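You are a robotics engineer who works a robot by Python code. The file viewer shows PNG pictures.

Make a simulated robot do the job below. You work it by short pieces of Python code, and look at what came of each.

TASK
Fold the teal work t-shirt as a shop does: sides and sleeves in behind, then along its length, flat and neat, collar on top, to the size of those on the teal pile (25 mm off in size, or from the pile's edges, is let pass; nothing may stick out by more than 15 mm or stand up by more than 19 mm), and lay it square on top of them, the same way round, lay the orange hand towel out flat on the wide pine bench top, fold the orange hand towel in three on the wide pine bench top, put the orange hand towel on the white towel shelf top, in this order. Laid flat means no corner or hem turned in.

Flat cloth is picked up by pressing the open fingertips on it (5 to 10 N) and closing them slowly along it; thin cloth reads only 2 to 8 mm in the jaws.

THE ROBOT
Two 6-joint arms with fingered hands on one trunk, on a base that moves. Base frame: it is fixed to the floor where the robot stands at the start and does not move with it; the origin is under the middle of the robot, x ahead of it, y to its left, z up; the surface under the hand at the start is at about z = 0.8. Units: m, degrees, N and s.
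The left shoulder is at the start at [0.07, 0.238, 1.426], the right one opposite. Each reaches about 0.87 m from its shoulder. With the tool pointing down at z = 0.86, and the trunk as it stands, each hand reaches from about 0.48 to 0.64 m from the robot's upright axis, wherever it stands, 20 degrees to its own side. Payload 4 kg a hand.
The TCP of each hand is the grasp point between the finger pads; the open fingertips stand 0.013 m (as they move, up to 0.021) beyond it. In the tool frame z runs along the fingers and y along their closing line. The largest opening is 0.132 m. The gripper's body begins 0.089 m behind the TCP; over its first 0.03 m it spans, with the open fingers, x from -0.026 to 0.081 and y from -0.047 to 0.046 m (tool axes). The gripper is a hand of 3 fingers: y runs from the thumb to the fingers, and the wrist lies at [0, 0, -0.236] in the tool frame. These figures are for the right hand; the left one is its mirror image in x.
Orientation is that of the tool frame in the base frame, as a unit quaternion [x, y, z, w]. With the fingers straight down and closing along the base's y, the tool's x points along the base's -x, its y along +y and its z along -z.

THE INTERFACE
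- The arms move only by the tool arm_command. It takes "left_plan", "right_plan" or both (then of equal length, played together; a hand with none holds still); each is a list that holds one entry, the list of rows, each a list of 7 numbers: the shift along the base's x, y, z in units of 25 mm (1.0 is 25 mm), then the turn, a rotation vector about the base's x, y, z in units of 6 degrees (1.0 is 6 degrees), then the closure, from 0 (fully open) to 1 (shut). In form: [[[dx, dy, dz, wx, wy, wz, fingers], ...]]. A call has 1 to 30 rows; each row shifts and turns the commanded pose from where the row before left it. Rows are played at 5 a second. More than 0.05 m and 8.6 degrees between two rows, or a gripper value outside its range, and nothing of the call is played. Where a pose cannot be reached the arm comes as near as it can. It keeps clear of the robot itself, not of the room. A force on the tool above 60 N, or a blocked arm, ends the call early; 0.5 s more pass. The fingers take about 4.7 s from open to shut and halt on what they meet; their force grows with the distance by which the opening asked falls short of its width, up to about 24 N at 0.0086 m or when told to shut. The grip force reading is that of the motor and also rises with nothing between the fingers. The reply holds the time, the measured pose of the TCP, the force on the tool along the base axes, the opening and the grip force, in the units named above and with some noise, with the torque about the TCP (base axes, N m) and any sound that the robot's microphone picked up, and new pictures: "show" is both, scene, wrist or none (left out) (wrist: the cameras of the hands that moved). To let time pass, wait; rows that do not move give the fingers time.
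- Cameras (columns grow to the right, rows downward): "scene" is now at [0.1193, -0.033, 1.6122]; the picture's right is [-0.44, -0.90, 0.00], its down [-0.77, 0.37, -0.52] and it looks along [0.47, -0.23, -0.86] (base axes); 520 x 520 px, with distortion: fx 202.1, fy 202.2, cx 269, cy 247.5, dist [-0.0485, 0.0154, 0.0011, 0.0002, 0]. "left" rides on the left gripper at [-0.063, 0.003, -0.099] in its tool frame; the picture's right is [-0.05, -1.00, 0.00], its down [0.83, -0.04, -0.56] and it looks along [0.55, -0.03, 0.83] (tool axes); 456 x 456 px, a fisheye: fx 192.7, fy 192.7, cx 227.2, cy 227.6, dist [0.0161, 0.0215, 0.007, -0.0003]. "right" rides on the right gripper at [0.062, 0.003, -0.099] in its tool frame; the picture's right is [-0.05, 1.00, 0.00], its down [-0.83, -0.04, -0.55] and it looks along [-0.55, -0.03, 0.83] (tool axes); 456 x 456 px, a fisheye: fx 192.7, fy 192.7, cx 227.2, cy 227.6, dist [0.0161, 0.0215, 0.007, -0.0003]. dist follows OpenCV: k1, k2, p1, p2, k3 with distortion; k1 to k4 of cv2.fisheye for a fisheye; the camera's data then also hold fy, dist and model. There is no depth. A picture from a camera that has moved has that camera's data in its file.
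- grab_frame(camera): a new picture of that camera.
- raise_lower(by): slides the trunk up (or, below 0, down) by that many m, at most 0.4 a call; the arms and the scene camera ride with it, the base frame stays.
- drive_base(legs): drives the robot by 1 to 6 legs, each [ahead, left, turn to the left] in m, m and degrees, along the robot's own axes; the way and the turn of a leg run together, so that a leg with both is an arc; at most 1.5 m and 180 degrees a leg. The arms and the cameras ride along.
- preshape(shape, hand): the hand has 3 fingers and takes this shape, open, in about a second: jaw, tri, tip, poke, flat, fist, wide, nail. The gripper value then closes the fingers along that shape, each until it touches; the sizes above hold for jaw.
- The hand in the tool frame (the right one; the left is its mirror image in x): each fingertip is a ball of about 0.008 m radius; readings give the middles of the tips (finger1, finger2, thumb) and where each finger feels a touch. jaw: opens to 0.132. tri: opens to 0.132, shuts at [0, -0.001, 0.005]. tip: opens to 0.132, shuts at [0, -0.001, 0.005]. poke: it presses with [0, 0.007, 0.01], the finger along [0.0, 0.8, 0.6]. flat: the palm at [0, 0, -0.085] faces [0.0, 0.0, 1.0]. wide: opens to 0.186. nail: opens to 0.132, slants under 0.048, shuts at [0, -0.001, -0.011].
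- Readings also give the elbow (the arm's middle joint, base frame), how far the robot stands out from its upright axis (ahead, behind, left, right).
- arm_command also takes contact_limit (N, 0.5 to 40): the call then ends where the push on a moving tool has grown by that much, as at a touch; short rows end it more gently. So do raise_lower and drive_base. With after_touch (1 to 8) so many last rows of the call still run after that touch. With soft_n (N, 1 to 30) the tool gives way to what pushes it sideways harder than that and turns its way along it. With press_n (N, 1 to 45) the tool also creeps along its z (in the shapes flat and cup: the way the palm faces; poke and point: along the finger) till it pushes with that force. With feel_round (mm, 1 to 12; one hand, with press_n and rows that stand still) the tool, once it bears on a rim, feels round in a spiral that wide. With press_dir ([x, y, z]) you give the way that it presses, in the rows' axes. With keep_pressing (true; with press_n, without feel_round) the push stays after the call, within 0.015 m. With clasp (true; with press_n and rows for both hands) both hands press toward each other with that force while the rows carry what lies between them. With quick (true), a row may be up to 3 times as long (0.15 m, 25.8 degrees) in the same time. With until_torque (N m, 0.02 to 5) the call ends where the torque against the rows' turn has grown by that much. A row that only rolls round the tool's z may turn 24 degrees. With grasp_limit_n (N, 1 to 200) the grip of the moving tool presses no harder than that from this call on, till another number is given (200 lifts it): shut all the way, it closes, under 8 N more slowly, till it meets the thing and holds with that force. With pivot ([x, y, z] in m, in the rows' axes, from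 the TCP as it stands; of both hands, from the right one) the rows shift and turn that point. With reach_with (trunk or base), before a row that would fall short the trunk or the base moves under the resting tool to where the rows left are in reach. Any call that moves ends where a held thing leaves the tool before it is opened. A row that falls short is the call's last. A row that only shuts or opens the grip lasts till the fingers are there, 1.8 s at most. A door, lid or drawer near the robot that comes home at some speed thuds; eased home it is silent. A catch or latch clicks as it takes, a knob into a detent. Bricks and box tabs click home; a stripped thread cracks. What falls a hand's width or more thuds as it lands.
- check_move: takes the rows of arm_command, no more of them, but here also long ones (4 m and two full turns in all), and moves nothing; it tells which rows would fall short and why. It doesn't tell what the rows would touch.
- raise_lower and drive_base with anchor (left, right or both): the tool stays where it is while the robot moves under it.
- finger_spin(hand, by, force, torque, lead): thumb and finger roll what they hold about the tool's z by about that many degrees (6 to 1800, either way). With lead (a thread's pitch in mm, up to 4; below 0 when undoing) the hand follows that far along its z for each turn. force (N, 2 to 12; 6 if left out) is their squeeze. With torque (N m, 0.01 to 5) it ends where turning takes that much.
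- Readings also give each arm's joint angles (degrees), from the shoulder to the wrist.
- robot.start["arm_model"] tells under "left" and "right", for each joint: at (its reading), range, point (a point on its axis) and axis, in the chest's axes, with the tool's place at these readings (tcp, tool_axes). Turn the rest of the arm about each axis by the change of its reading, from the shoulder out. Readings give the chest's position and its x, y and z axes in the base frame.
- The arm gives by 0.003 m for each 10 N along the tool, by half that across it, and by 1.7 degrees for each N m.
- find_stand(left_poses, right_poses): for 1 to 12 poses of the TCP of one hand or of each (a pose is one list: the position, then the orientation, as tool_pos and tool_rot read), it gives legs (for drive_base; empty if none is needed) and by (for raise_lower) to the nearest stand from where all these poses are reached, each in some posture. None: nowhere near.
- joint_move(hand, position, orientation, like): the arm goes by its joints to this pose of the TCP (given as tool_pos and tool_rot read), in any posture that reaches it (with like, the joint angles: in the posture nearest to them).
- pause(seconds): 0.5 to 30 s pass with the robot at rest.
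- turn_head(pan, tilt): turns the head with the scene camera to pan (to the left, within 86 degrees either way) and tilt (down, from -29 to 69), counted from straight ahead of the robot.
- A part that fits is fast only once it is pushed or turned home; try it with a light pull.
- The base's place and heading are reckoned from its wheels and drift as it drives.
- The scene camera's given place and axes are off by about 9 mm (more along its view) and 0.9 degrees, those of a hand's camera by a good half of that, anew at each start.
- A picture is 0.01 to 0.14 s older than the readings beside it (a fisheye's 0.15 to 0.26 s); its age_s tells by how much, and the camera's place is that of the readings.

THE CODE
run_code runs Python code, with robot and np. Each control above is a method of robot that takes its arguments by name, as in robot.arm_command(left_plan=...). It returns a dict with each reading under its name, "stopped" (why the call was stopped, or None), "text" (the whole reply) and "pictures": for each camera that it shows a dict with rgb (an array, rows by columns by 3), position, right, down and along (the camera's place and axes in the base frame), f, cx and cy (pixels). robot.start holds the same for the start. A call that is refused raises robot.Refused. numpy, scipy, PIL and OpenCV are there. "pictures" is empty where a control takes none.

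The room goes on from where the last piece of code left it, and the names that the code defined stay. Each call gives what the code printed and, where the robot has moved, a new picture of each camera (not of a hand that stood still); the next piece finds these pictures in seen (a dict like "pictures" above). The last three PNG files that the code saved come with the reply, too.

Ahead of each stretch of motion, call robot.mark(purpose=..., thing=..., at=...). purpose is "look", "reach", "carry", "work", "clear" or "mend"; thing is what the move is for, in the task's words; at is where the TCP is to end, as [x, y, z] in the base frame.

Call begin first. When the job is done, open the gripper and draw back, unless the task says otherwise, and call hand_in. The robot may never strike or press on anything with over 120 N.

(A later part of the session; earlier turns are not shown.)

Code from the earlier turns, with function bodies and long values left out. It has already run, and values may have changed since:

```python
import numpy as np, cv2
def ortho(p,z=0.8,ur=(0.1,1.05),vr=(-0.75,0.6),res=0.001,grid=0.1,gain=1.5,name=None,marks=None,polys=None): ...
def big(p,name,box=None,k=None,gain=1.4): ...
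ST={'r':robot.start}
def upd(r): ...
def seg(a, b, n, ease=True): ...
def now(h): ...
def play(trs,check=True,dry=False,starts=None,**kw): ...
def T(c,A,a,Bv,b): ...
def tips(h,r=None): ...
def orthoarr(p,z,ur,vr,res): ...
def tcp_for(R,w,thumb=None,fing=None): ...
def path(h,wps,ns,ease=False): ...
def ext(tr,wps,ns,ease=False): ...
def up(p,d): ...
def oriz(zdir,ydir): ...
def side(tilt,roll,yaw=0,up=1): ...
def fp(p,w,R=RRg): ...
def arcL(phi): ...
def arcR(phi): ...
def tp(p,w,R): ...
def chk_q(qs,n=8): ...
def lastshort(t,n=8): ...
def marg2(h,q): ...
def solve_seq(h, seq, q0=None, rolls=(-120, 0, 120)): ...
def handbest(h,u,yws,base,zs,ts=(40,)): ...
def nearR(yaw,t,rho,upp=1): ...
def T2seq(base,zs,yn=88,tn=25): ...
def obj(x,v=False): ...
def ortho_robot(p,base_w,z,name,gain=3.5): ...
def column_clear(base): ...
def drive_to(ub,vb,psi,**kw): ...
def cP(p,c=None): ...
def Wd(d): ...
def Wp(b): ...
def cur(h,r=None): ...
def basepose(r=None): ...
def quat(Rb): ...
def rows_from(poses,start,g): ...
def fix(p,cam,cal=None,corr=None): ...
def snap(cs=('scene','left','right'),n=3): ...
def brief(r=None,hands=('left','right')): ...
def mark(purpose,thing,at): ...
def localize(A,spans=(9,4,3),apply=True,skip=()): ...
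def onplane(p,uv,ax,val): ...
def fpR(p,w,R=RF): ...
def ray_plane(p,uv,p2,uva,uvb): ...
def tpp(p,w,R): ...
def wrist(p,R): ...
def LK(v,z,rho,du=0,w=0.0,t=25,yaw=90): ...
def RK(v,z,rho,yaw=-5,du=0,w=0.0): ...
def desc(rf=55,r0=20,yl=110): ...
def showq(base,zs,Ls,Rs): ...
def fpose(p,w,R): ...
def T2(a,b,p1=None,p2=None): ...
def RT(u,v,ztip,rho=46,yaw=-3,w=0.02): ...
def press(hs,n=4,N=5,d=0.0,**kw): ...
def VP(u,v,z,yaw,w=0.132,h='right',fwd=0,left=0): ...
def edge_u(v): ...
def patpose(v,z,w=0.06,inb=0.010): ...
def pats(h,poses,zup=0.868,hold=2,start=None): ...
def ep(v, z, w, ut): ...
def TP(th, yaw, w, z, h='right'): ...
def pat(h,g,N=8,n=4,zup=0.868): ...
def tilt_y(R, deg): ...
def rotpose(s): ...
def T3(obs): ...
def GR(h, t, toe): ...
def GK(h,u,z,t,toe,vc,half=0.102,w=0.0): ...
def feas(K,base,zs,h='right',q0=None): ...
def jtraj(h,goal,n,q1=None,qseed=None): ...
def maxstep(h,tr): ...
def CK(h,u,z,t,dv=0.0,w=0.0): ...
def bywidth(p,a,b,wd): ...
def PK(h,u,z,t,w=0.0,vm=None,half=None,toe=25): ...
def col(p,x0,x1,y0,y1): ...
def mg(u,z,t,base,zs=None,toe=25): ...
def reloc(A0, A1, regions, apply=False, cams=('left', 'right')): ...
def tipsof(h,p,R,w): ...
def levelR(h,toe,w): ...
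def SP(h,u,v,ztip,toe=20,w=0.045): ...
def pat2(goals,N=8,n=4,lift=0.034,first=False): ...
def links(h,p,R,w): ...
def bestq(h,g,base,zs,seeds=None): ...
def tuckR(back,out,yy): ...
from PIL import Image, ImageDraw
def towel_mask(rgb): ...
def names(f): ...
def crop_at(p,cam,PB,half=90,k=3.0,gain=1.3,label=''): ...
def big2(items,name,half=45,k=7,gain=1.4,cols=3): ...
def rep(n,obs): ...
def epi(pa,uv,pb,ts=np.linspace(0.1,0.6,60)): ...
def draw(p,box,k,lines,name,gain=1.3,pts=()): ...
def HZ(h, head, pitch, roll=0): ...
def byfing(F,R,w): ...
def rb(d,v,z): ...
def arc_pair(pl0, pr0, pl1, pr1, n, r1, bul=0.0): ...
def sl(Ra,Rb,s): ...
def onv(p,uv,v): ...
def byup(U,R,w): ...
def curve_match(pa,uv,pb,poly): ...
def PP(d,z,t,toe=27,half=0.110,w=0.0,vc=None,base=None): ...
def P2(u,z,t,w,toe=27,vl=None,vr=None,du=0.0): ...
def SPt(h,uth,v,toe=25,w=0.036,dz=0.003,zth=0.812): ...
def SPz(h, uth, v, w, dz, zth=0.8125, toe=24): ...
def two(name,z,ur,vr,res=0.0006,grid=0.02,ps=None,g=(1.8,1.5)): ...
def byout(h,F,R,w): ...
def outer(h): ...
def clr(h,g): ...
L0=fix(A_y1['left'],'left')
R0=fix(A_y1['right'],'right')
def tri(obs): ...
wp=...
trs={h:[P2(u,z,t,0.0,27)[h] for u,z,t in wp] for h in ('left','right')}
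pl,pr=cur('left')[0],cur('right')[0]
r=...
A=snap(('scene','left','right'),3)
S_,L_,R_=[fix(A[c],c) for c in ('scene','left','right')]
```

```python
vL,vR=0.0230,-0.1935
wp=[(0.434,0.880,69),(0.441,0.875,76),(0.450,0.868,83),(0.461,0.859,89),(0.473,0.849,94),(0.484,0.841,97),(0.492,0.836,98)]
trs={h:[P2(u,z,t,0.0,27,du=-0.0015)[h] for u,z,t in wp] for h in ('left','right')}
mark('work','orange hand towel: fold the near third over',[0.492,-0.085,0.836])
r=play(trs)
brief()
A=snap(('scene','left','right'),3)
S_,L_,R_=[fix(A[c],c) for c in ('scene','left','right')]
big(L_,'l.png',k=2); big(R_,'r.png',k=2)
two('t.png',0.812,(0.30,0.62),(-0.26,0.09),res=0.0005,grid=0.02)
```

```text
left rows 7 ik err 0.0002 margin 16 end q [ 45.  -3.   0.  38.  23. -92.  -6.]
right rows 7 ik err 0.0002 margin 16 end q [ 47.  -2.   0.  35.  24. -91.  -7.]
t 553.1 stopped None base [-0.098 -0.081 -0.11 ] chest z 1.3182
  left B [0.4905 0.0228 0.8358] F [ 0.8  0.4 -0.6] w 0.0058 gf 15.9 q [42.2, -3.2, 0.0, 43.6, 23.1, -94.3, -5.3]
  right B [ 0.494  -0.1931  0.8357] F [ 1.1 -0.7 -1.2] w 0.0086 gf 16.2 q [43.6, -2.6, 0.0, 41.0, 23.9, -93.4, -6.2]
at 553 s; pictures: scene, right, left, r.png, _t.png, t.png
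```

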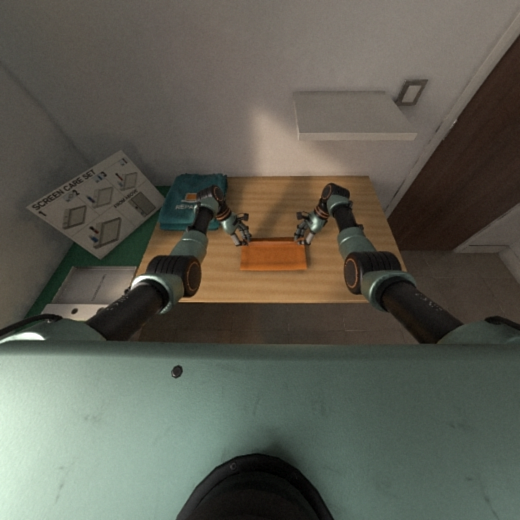

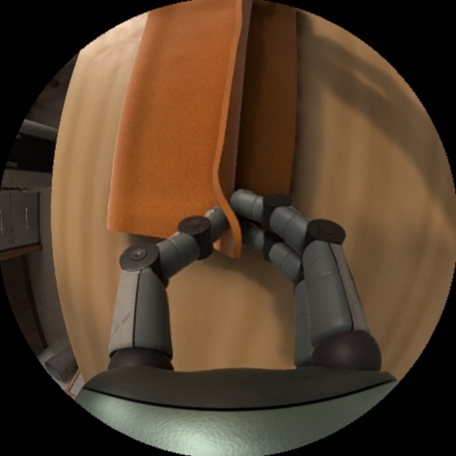

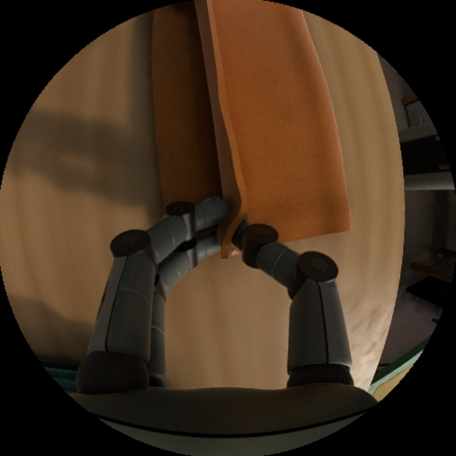

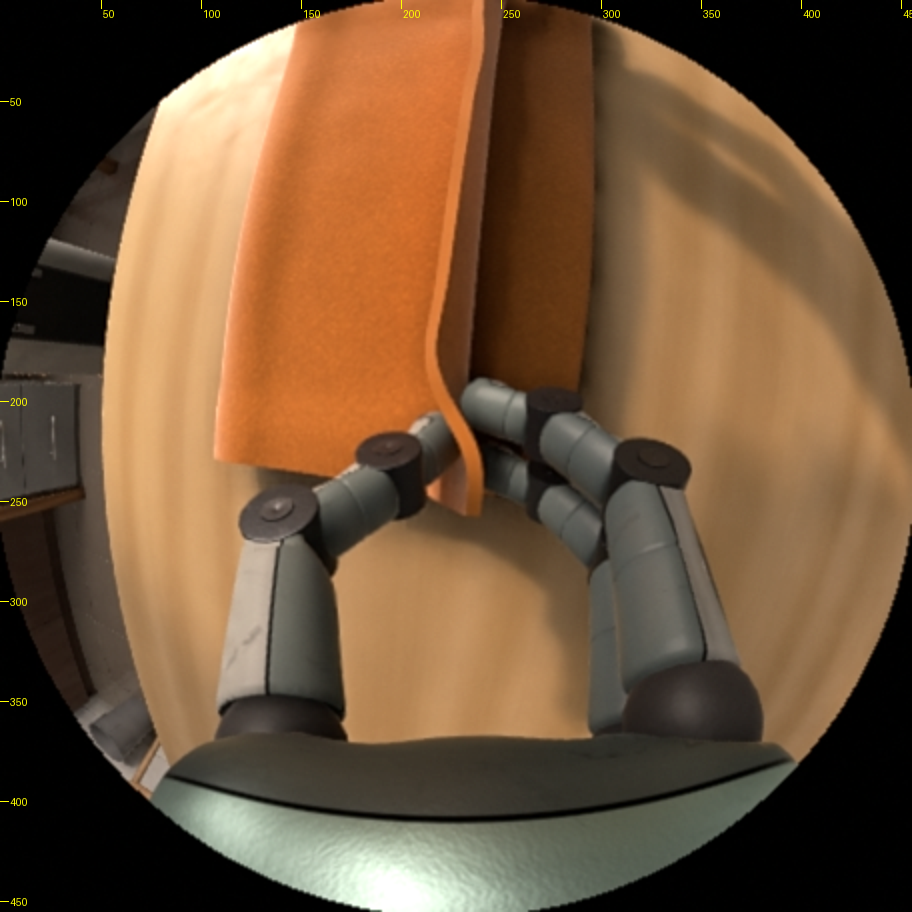

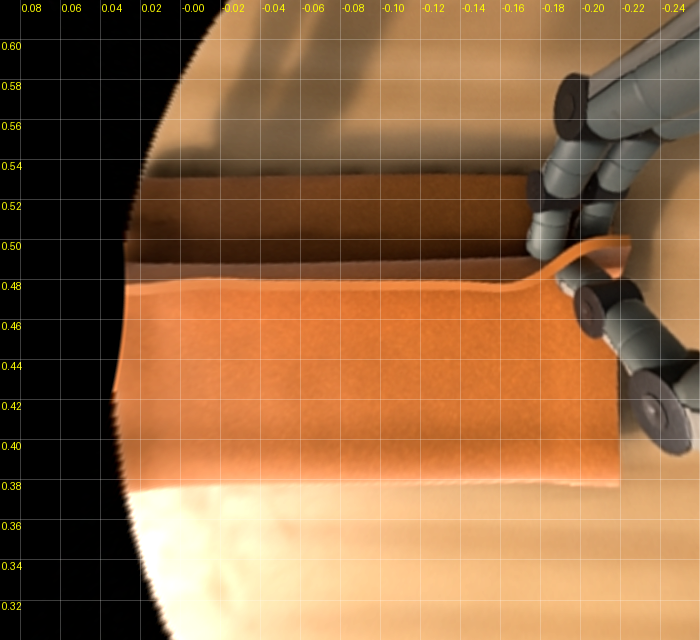

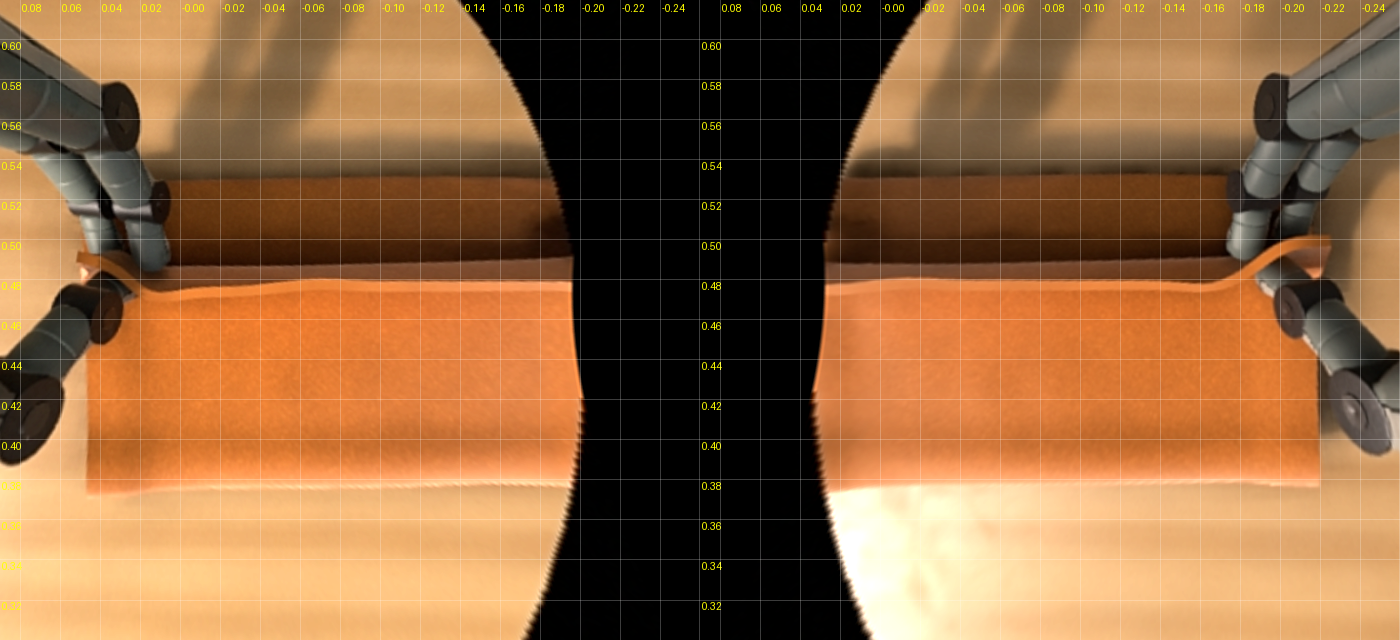

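```python
trs={}
for h in ('left','right'):
    T0=tipsof(h,*now(h)[:2],0.004)[2]; print(h,np.round(T0,4),np.round(tips(h),4).tolist())
    seq=[(0.003,-0.003,98,0.0),(0.005,-0.005,97,0.0),(0.005,-0.005,95,0.010),(0.005,-0.005,92,0.016),(0.006,-0.005,89,0.022),(0.007,-0.005,86,0.028),(0.010,-0.005,83,0.034),(0.014,-0.006,81,0.039),(0.019,-0.007,80,0.042),(0.022,-0.007,80,0.042)]
    trs[h]=[tpp(T0+[du,0,dz],w,GR(h,t,27)) for du,dz,t,w in seq]
    for g in trs[h][1::2]: print(np.round(tipsof(h,g[0],g[1],max(g[2],0.004)),3).tolist())
print(play(trs,dry=True))
```

```text
left [0.4792 0.0227 0.8332] [[0.4955, 0.01, 0.838], [0.4982, 0.0318, 0.8271], [0.4838, 0.023, 0.8351]]
[[0.503, 0.008, 0.83], [0.506, 0.029, 0.82], [0.484, 0.023, 0.828]]
[[0.515, 0.006, 0.832], [0.518, 0.028, 0.821], [0.484, 0.023, 0.828]]
[[0.528, 0.004, 0.836], [0.533, 0.026, 0.826], [0.486, 0.023, 0.828]]
[[0.545, 0.003, 0.841], [0.55, 0.024, 0.831], [0.493, 0.023, 0.827]]
[[0.556, 0.002, 0.841], [0.561, 0.024, 0.832], [0.501, 0.023, 0.826]]
right [ 0.4827 -0.193   0.8331] [[0.4995, -0.1804, 0.8379], [0.5037, -0.2009, 0.8264], [0.4843, -0.1938, 0.8349]]
[[0.507, -0.178, 0.83], [0.509, -0.2, 0.819], [0.488, -0.193, 0.828]]
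[[0.518, -0.176, 0.832], [0.522, -0.198, 0.821], [0.488, -0.193, 0.828]]
[[0.532, -0.175, 0.836], [0.536, -0.196, 0.826], [0.49, -0.193, 0.828]]
[[0.548, -0.173, 0.841], [0.554, -0.194, 0.831], [0.497, -0.193, 0.827]]
[[0.559, -0.172, 0.841], [0.564, -0.194, 0.832], [0.505, -0.193, 0.826]]
left rows 10 ik err 0.0002 margin 19 end q [ 37.  -4.   0.  53.  22. -82. -11.]
right rows 10 ik err 0.0001 margin 20 end q [ 38.  -3.   0.  51.  23. -81. -12.]
True
at 553 s; pictures: scene
```

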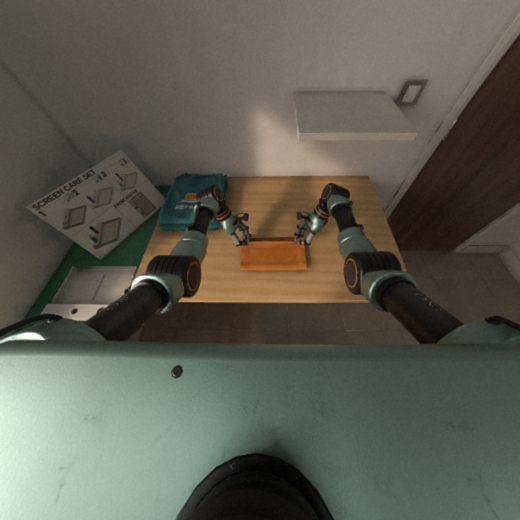

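```python
trs={}
for h in ('left','right'):
    T0=tipsof(h,*now(h)[:2],0.004)[2]
    seq=[(0.003,-0.002,96,0.0),(0.004,-0.002,92,0.010),(0.004,-0.002,88,0.016),(0.005,-0.003,84,0.022),(0.007,-0.004,81,0.028),(0.010,-0.005,79,0.034),(0.015,-0.006,78,0.039),(0.020,-0.007,78,0.042),(0.023,-0.007,78,0.042)]
    trs[h]=[tpp(T0+[du,0,dz],w,GR(h,t,27)) for du,dz,t,w in seq]
mark('work','orange hand towel: lay the hem down and let go',[0.53,-0.085,0.836])
r=play(trs)
brief()
A=snap(('scene','left','right'),3)
S_,L_,R_=[fix(A[c],c) for c in ('scene','left','right')]
big(L_,'l.png',k=2); big(R_,'r.png',k=2)
two('t.png',0.814,(0.30,0.62),(-0.26,0.09),res=0.0005,grid=0.02)
```

```text
left rows 9 ik err 0.0002 margin 19 end q [ 35.  -4.   0.  56.  22. -81. -12.]
right rows 9 ik err 0.0002 margin 20 end q [ 36.  -3.   0.  54.  23. -80. -13.]
t 555.1 stopped None base [-0.098 -0.081 -0.11 ] chest z 1.3183
  left B [0.5306 0.0198 0.837 ] F [-0.   0.6 -0.7] w 0.041 gf 0.1 q [32.7, -3.8, 0.0, 59.8, 22.1, -82.3, -11.1]
  right B [ 0.5337 -0.1903  0.8371] F [ 0.8 -1.  -1.1] w 0.0403 gf 0.1 q [33.7, -3.4, 0.0, 58.2, 22.2, -82.0, -11.7]
at 555 s; pictures: scene, right, left, r.png, _t.png, t.png
```

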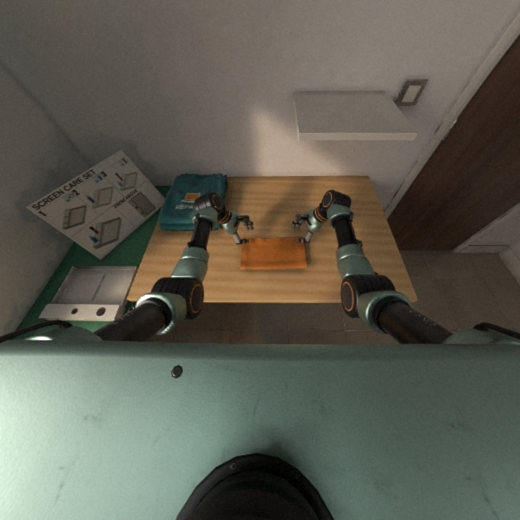

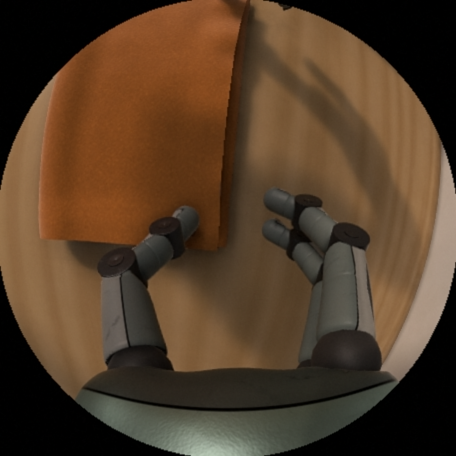

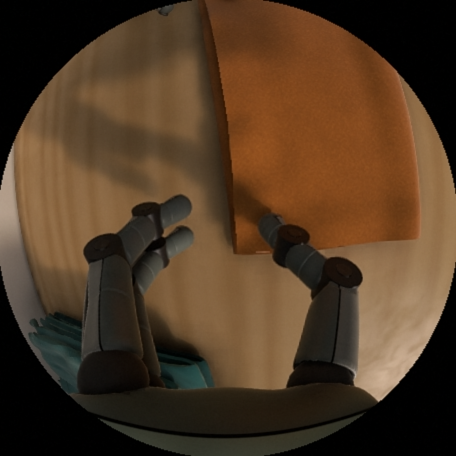

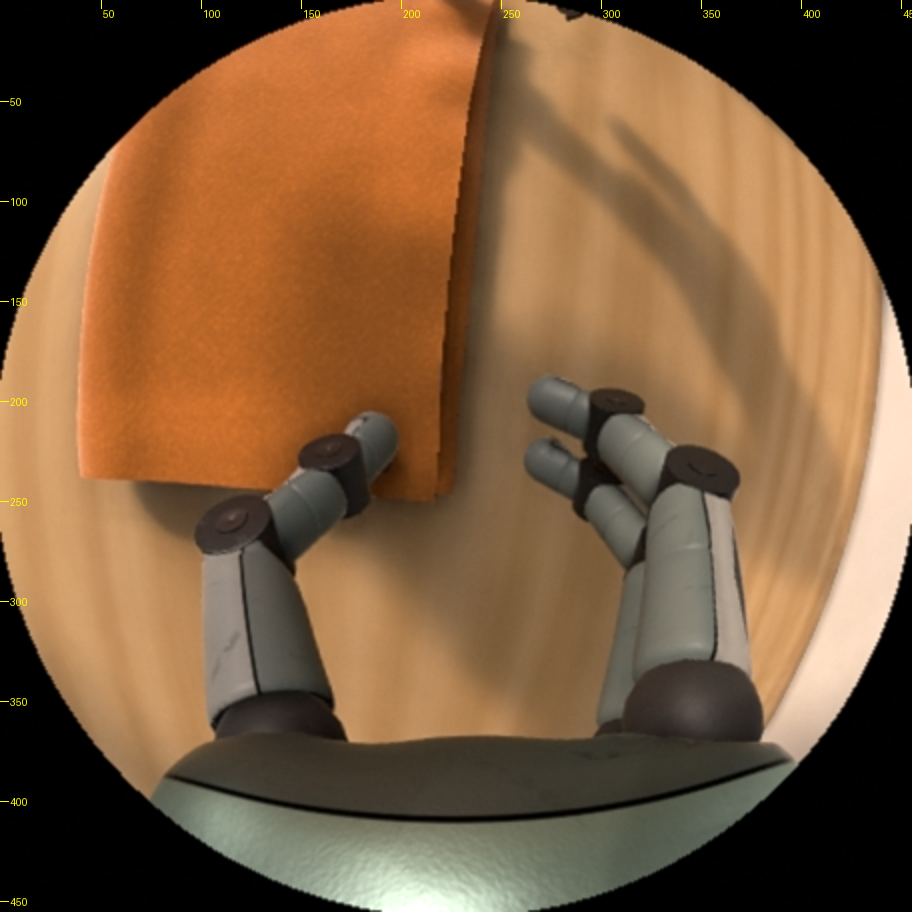

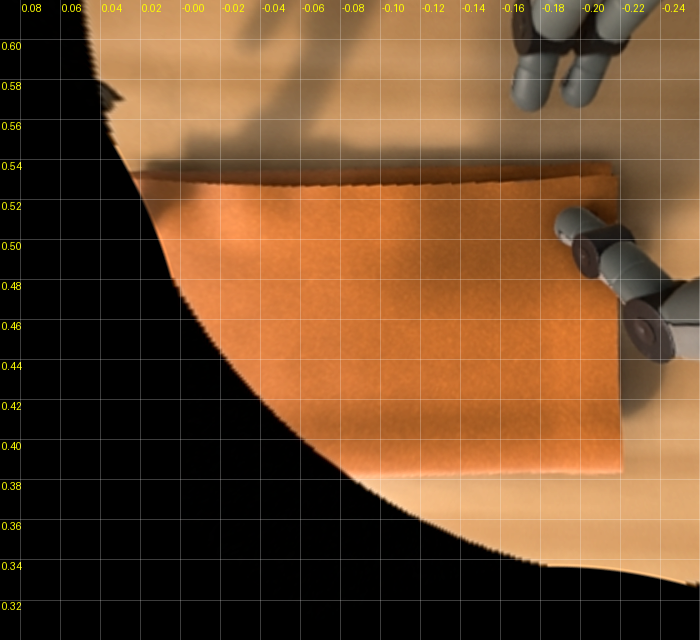

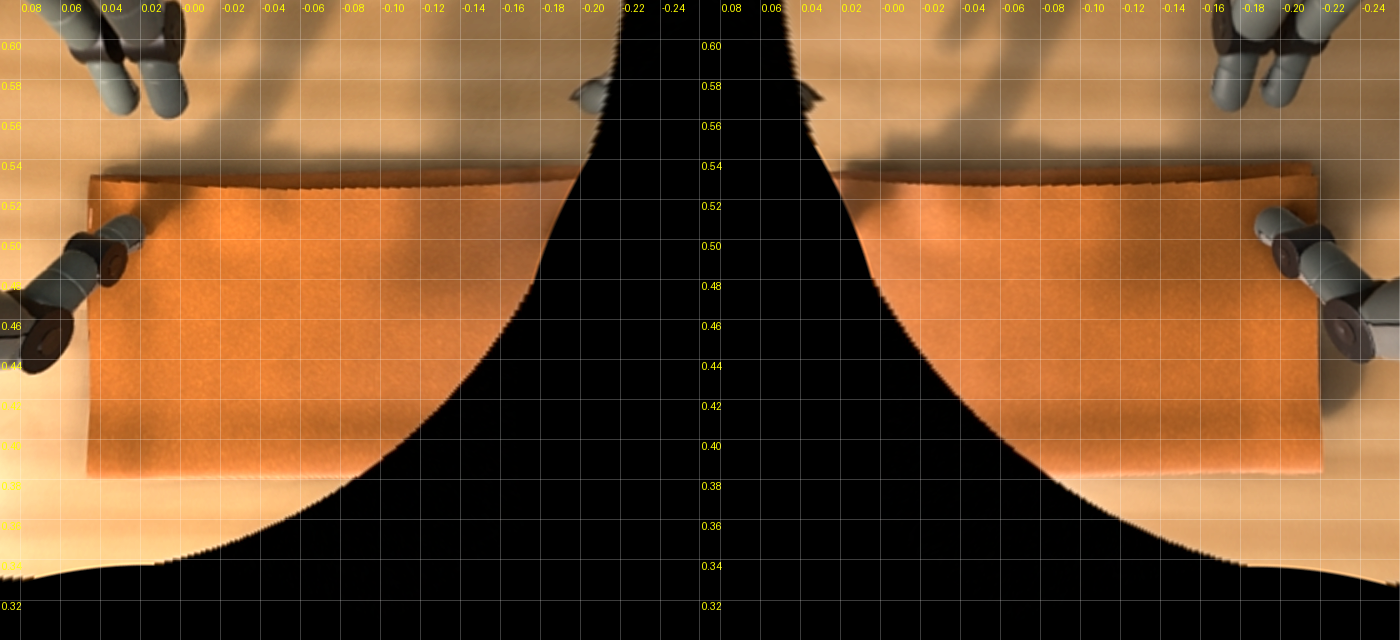

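```python
vL,vR=0.020,-0.193
trs={}
for h in ('left','right'):
    a=now(h); g=P2(0.505,0.892,84,0.062,27)[h]
    m=(a[0]+[-0.003,0,0.028],GR(h,80,27),0.050)
    trs[h]=seg(a,m,2,False)+seg(m,g,3,False)
mark('clear','orange hand towel',[0.40,-0.086,0.892])
r=play(trs)
A=snap(('scene','left','right'),3); A_f1=A
r=drive_to(-0.200,-0.083,0.0)
r=upd(robot.pause(seconds=1.5))
brief()
A=snap(('scene','left','right'),3); A_f2=A
S_,L_,R_=[fix(A[c],c) for c in ('scene','left','right')]
big(L_,'l.png',k=2); big(R_,'r.png',k=2)
two('t.png',0.814,(0.22,0.62),(-0.26,0.09),res=0.0005,grid=0.02)
```

```text
left rows 5 ik err 0.0 margin 19 end q [ 34.  -4.   0.  67.  22. -96.  -5.]
right rows 5 ik err 0.0 margin 19 end q [ 34.  -3.   0.  67.  23. -96.  -6.]
leg [-0.102 -0.002  0.11 ]
None [-0.199 -0.081 -0.21 ]
t 560.0 stopped None base [-0.199 -0.081 -0.21 ] chest z 1.3182
  left B [0.4029 0.0189 0.8917] F [ 0.5  0.6 -0.6] w 0.0614 gf 0.0 q [32.3, -4.2, 0.0, 70.8, 21.7, -97.4, -4.3]
  right B [ 0.4025 -0.1947  0.8915] F [ 1.1 -1.6 -0.9] w 0.0611 gf 0.1 q [32.6, -3.3, 0.0, 70.3, 22.8, -97.7, -5.0]
at 560 s; pictures: scene, right, left, r.png, _t.png, t.png
```

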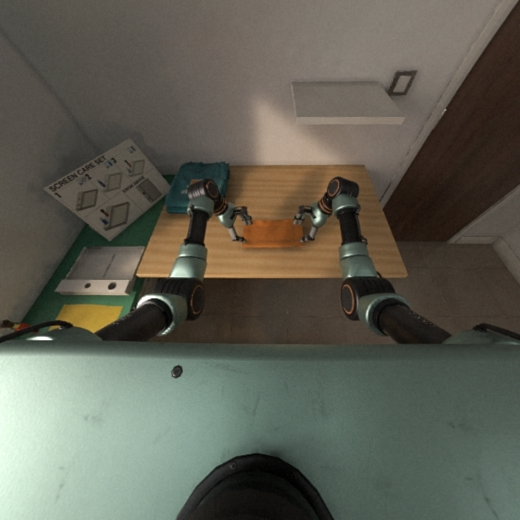

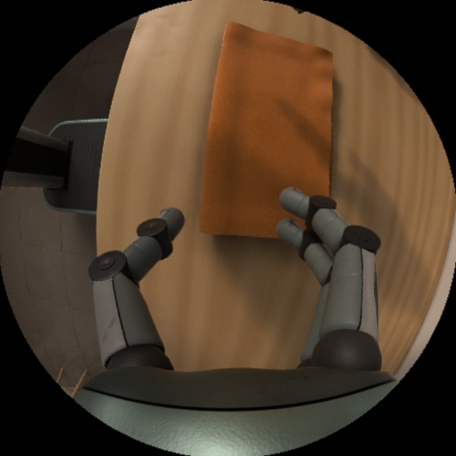

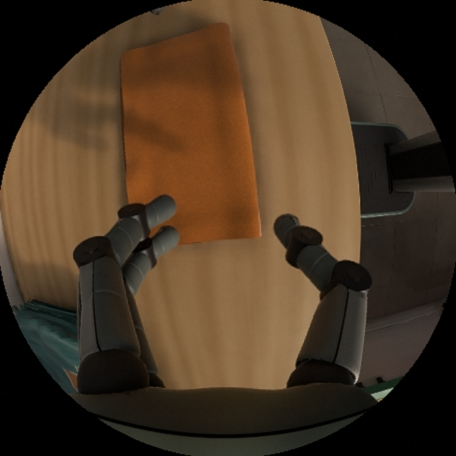

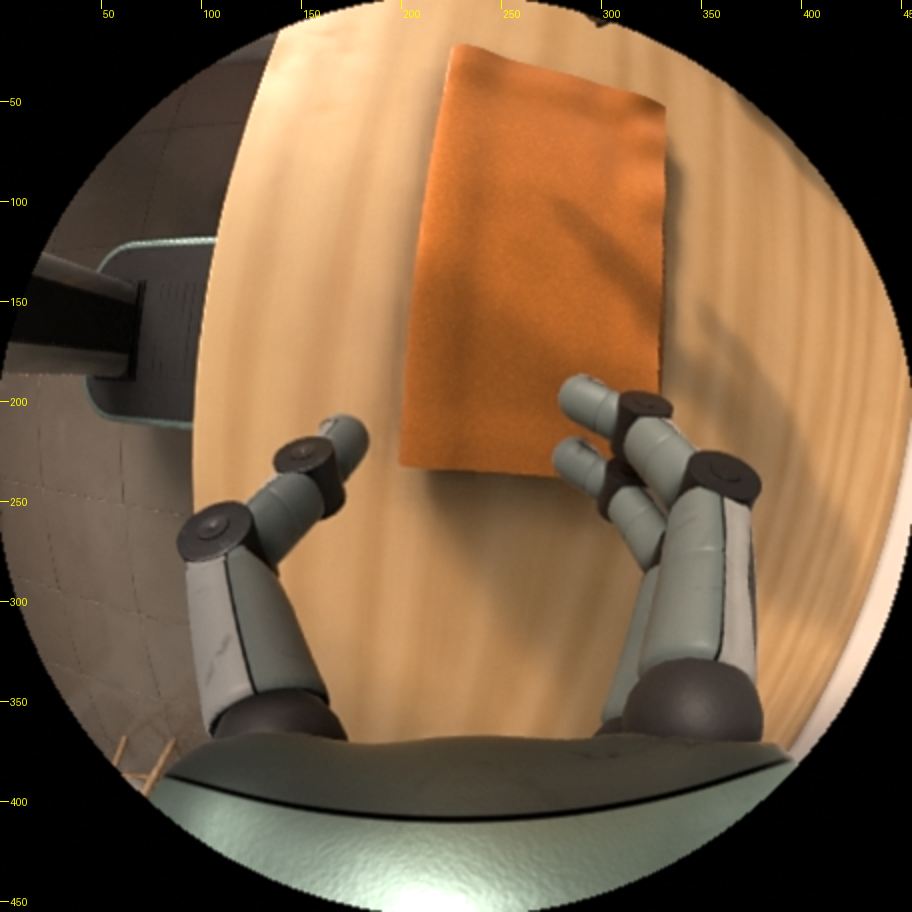

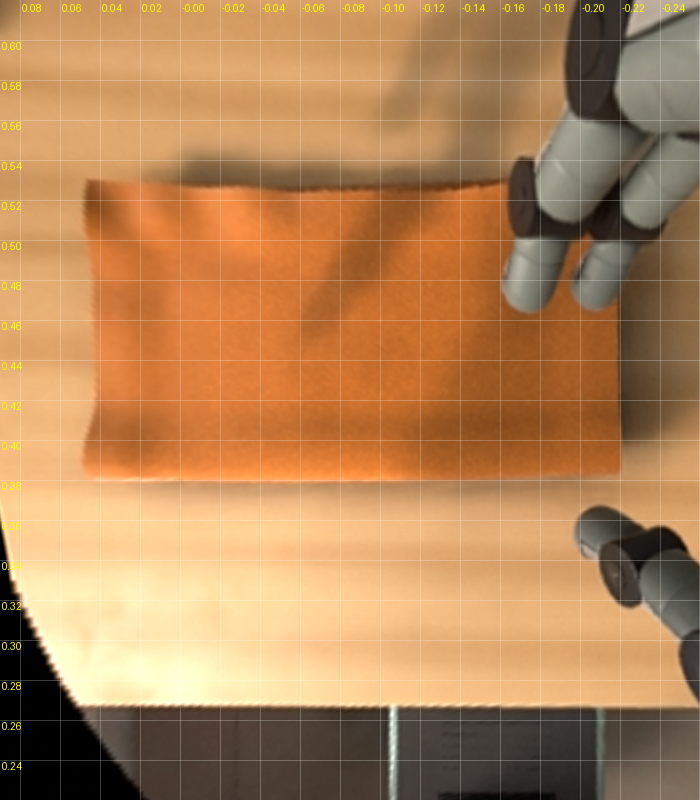

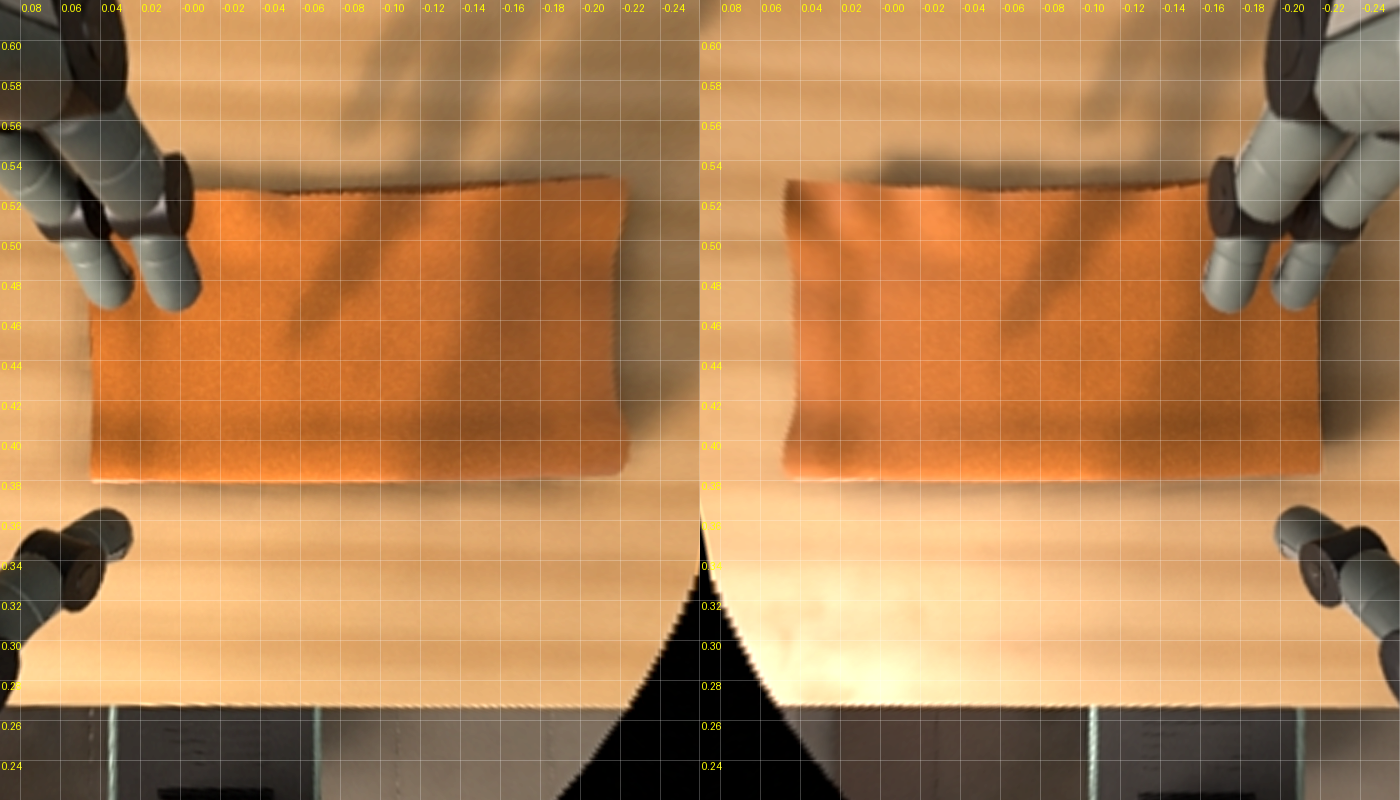

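```python
VS={'left':0.025,'right':-0.199}
trs={}
for h in ('left','right'):
    g=byout(h,[0.436+(0.001 if h=='right' else -0.001),VS[h],0.8215],GR(h,83,27),0.062)
    print(np.round(tipsof(h,*g),3).tolist())
    trs[h]=seg(now(h),up(g,0.012),3,False)+[up(g,0.004),g]
mark('reach','orange hand towel (folded)',[0.395,-0.087,0.829])
r=play(trs)
r=press(['left','right'],4,4.5,0.002,press_dir=[0,0,-1])
brief()
for h in ('left','right'): print(h,np.round(tips(h),4).tolist())
A=snap(('scene','left','right'),3)
S_,L_,R_=[fix(A[c],c) for c in ('scene','left','right')]
big(L_,'l.png',k=2); big(R_,'r.png',k=2)
```

```text
[[0.43, 0.004, 0.831], [0.435, 0.025, 0.822], [0.356, 0.027, 0.815]]
[[0.432, -0.178, 0.831], [0.437, -0.199, 0.822], [0.358, -0.201, 0.815]]
left rows 5 ik err 0.0002 margin 19 end q [ 31.  -4.   0.  61.  22. -86.  -9.]
right rows 5 ik err 0.0002 margin 20 end q [ 32.  -3.   0.  59.  23. -86. -10.]
t 562.5 stopped None base [-0.199 -0.081 -0.21 ] chest z 1.3184
  left B [0.3938 0.0228 0.8213] F [0.2 0.9 4.9] w 0.0614 gf 0.0 q [29.7, -3.3, 0.0, 62.1, 22.4, -86.5, -9.9]
  right B [ 0.3963 -0.196   0.8212] F [ 0.3 -1.4  4.1] w 0.0614 gf 0.0 q [30.5, -2.8, 0.0, 60.6, 23.1, -86.3, -10.2]
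left [[0.4289, 0.0037, 0.8272], [0.4348, 0.0248, 0.8177], [0.3553, 0.0271, 0.8113]]
right [[0.432, -0.1773, 0.8266], [0.4372, -0.1981, 0.8172], [0.358, -0.2001, 0.8108]]
at 563 s; pictures: scene, right, left, l.png, r.png
```

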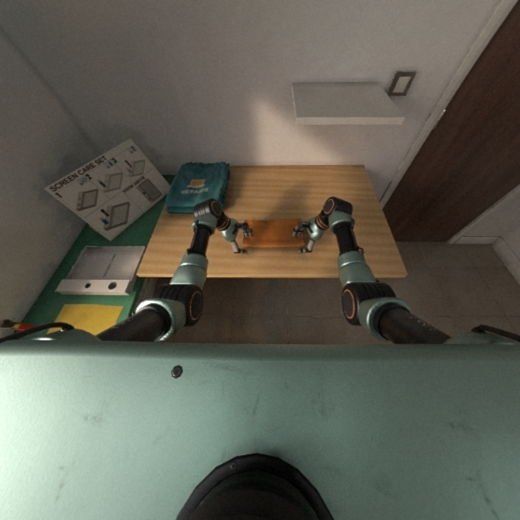

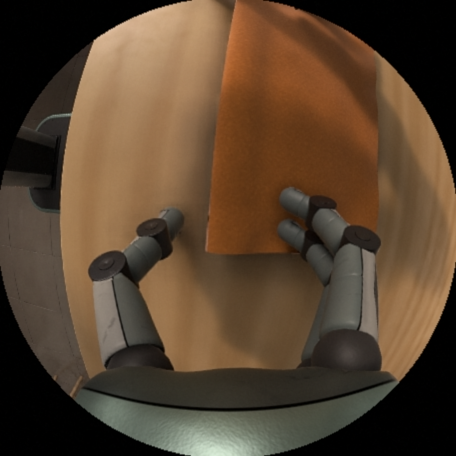

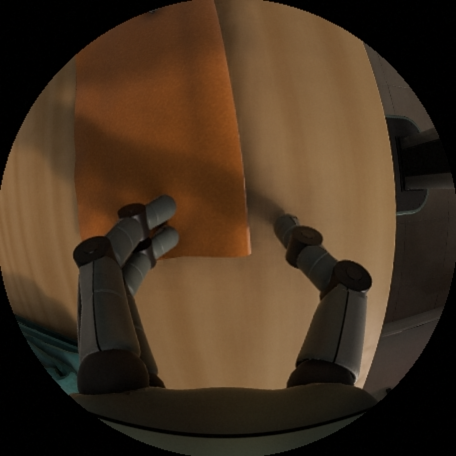

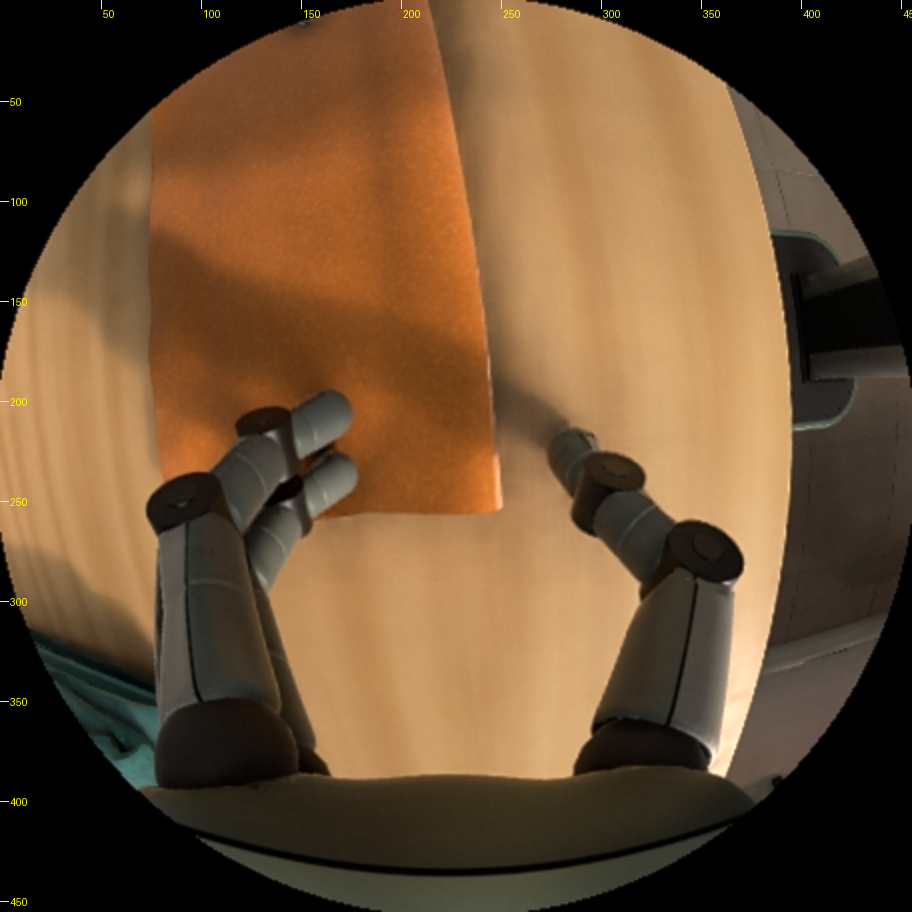

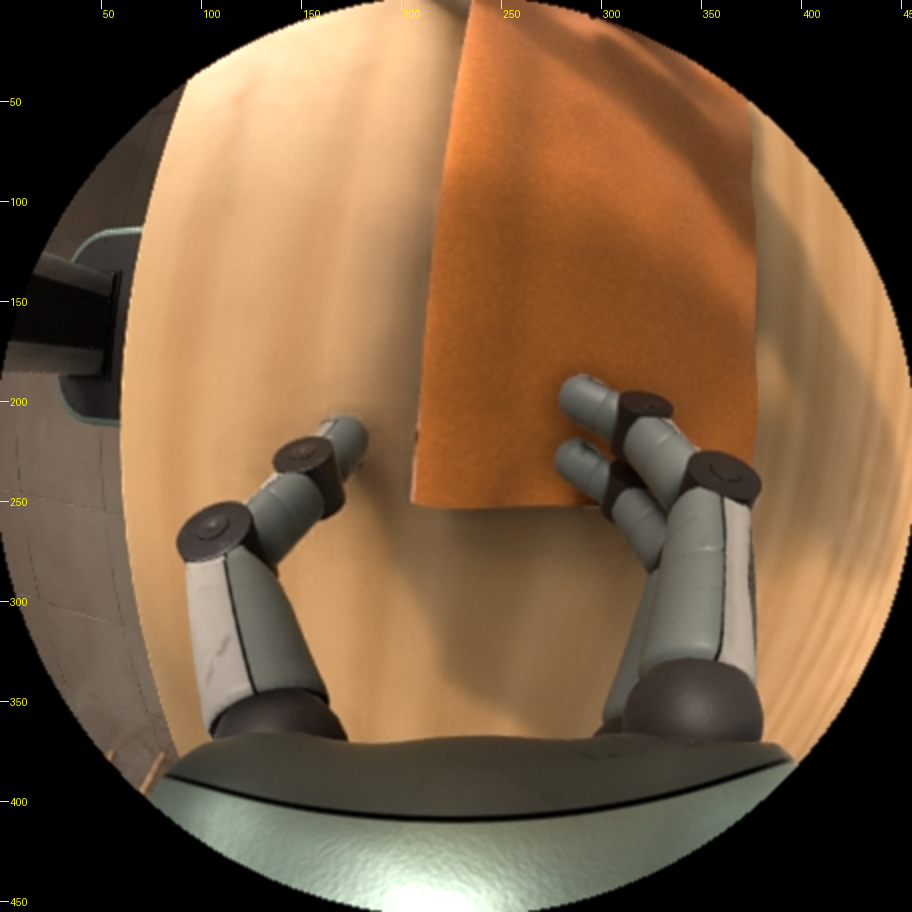

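```python
A_g0=A
trs={h:seg(now(h),(now(h)[0]+[-0.02,0,0],now(h)[1],0.062),3,False) for h in ('left','right')}
mark('work','orange hand towel (folded): draw it to the bench edge',[0.215,-0.087,0.79])
r=play(trs,press_n=4,press_dir=[0,0,-1])
brief()
A=snap(('scene','left','right'),3)
S_,L_,R_=[fix(A[c],c) for c in ('scene','left','right')]
im=[]
for AA in (A_g0,A):
    im.append(np.hstack([AA['left']['rgb'],AA['right']['rgb']]))
Image.fromarray(np.clip(np.vstack(im)*1.4,0,255).astype(np.uint8)).save('c.png')
two('t.png',0.814,(0.22,0.62),(-0.26,0.09),res=0.0005,grid=0.02)
```

```text
left rows 3 ik err 0.0001 margin 19 end q [ 26.  -4.   0.  67.  22. -88.  -9.]
right rows 3 ik err 0.0001 margin 20 end q [ 27.  -3.   0.  65.  23. -88. -10.]
t 563.6 stopped None base [-0.199 -0.081 -0.21 ] chest z 1.3183
  left B [0.3748 0.0228 0.8212] F [1.8 0.3 3.4] w 0.0621 gf 0.1 q [25.2, -3.6, 0.0, 69.0, 21.9, -88.7, -9.1]
  right B [ 0.3774 -0.1968  0.8211] F [ 3.  -1.3  3.8] w 0.0624 gf 0.1 q [25.9, -2.9, 0.0, 67.8, 22.8, -88.5, -9.4]
at 564 s; pictures: scene, right, left, c.png, _t.png, t.png
```

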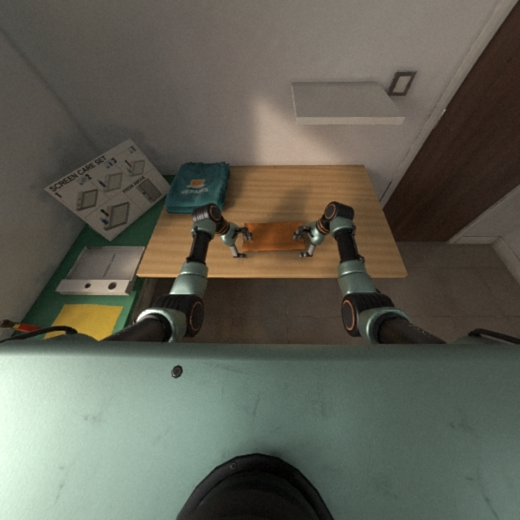

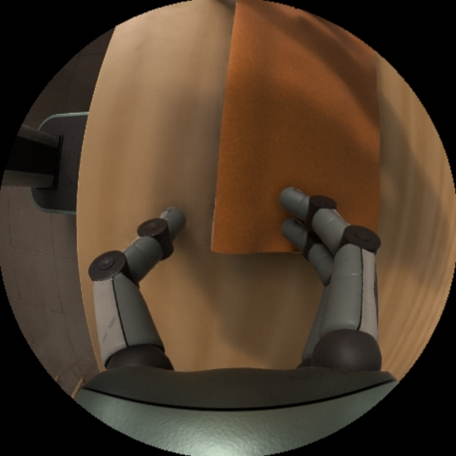

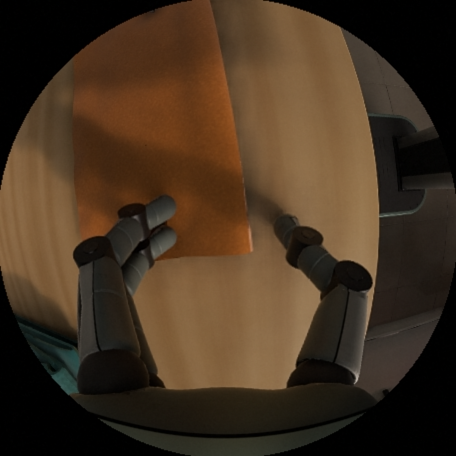

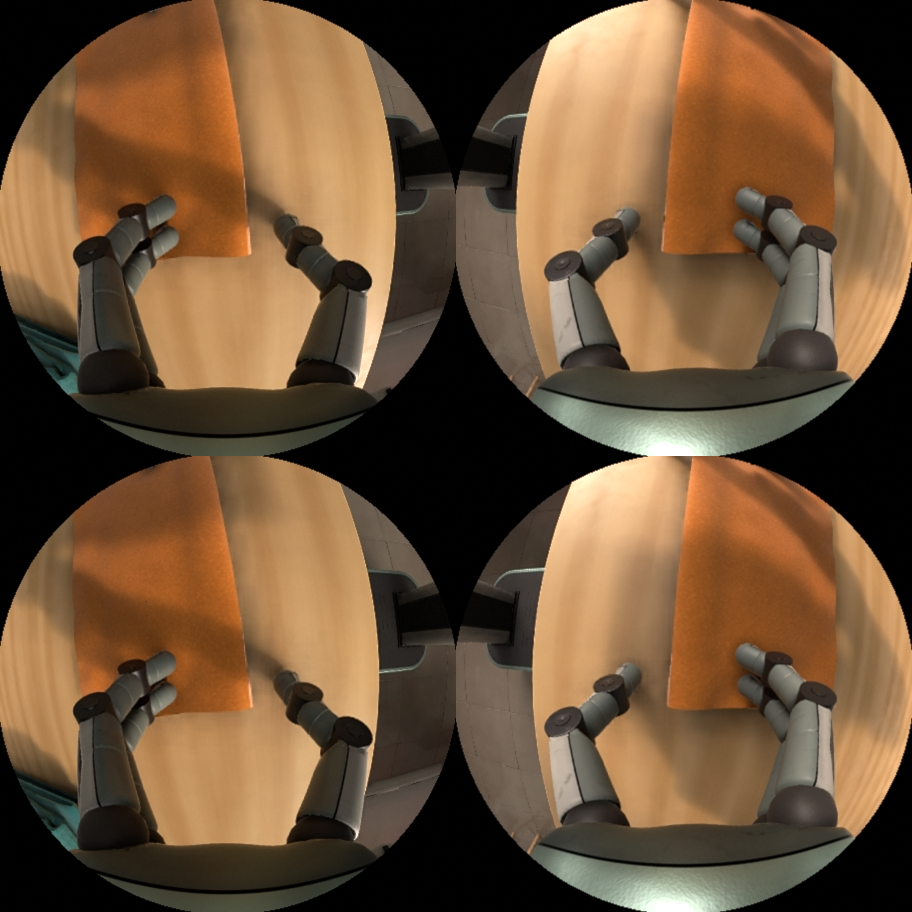

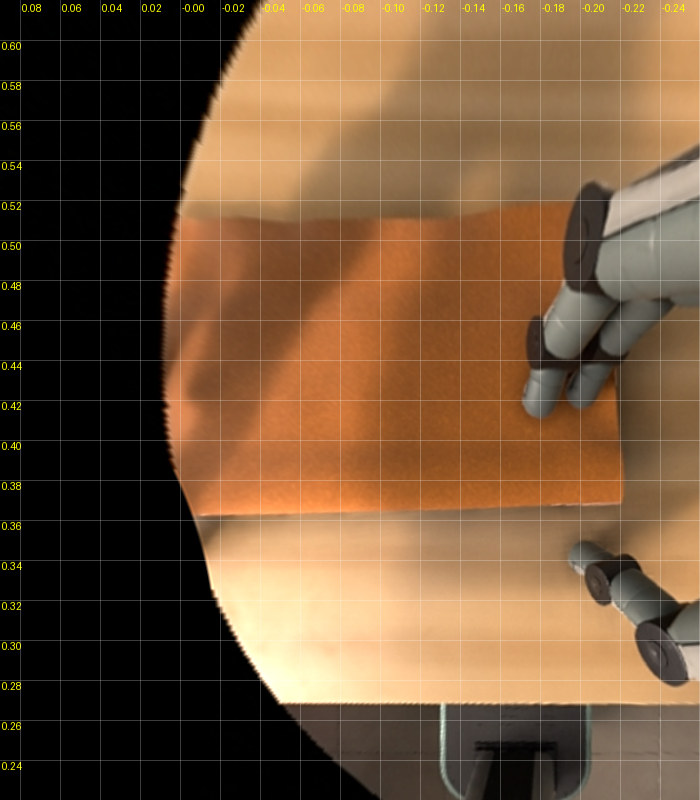

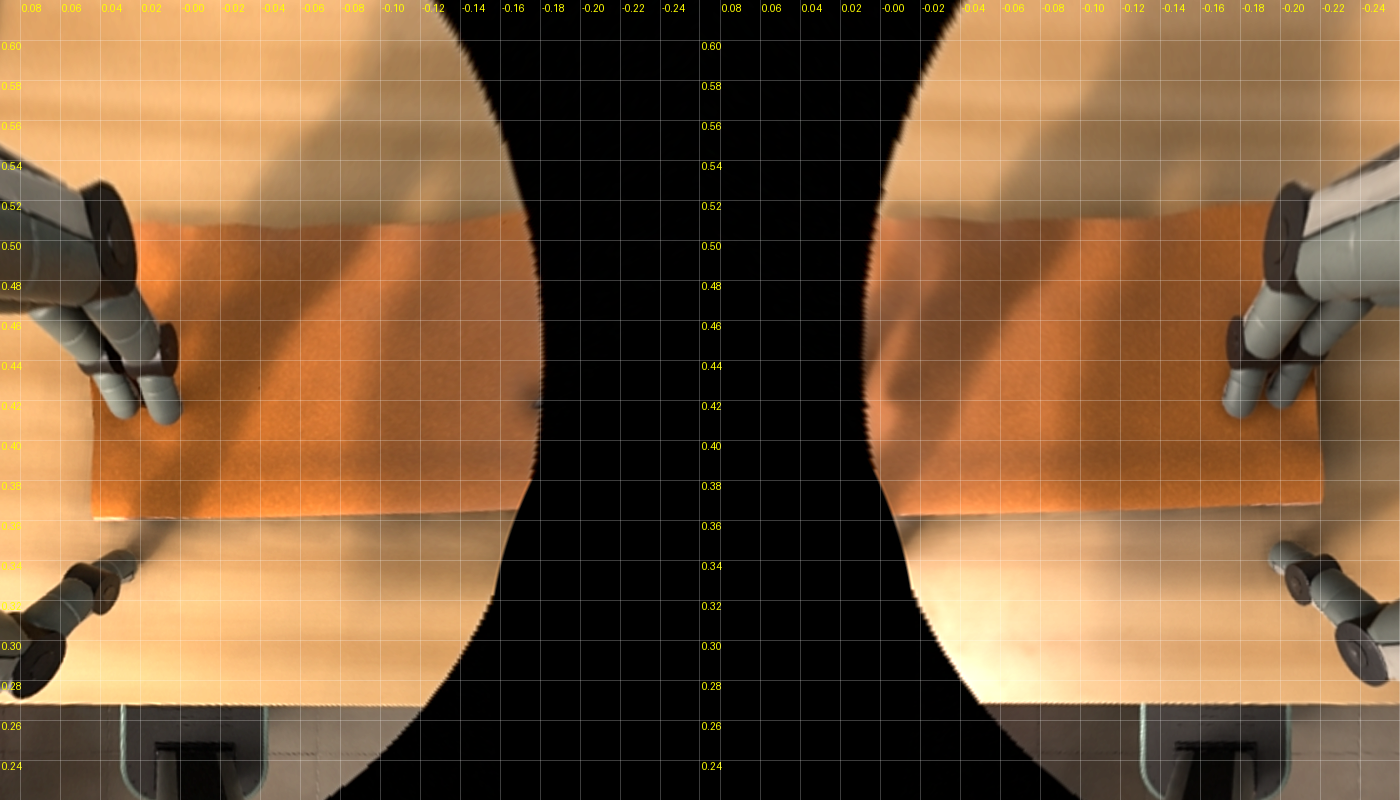

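```python
r=ST['r']
for k in r:
    if 'touch' in k or 'finger' in k: print(k,r[k])
for h in ('left','right'): print(h,np.round(tips(h),4).tolist())
print([l for l in r['text'].split('\n') if 'touch' in l or 'feel' in l])
```

```text
left_fingertips [[-0.012, 0.0381, 0.0054], [0.0119, 0.039, 0.0054], [-0.0002, -0.0398, 0.0043]]
left_touch [None, None, [0.0054, -0.044, 0.0131]]
right_fingertips [[0.0115, 0.0385, 0.0058], [-0.0123, 0.0421, 0.005], [-0.0002, -0.0388, 0.004]]
right_touch [None, None, [-0.0053, -0.0442, 0.0133]]
left [[0.4098, 0.0038, 0.8272], [0.4157, 0.0249, 0.8177], [0.3363, 0.0271, 0.8111]]
right [[0.4131, -0.1782, 0.8266], [0.4214, -0.1991, 0.8182], [0.3399, -0.2011, 0.8113]]
['left_touch: [-, -, [0.0054, -0.044, 0.0131]]', 'right_touch: [-, -, [-0.0053, -0.0442, 0.0133]]']
at 564 s; pictures: none, as the robot has not moved
```

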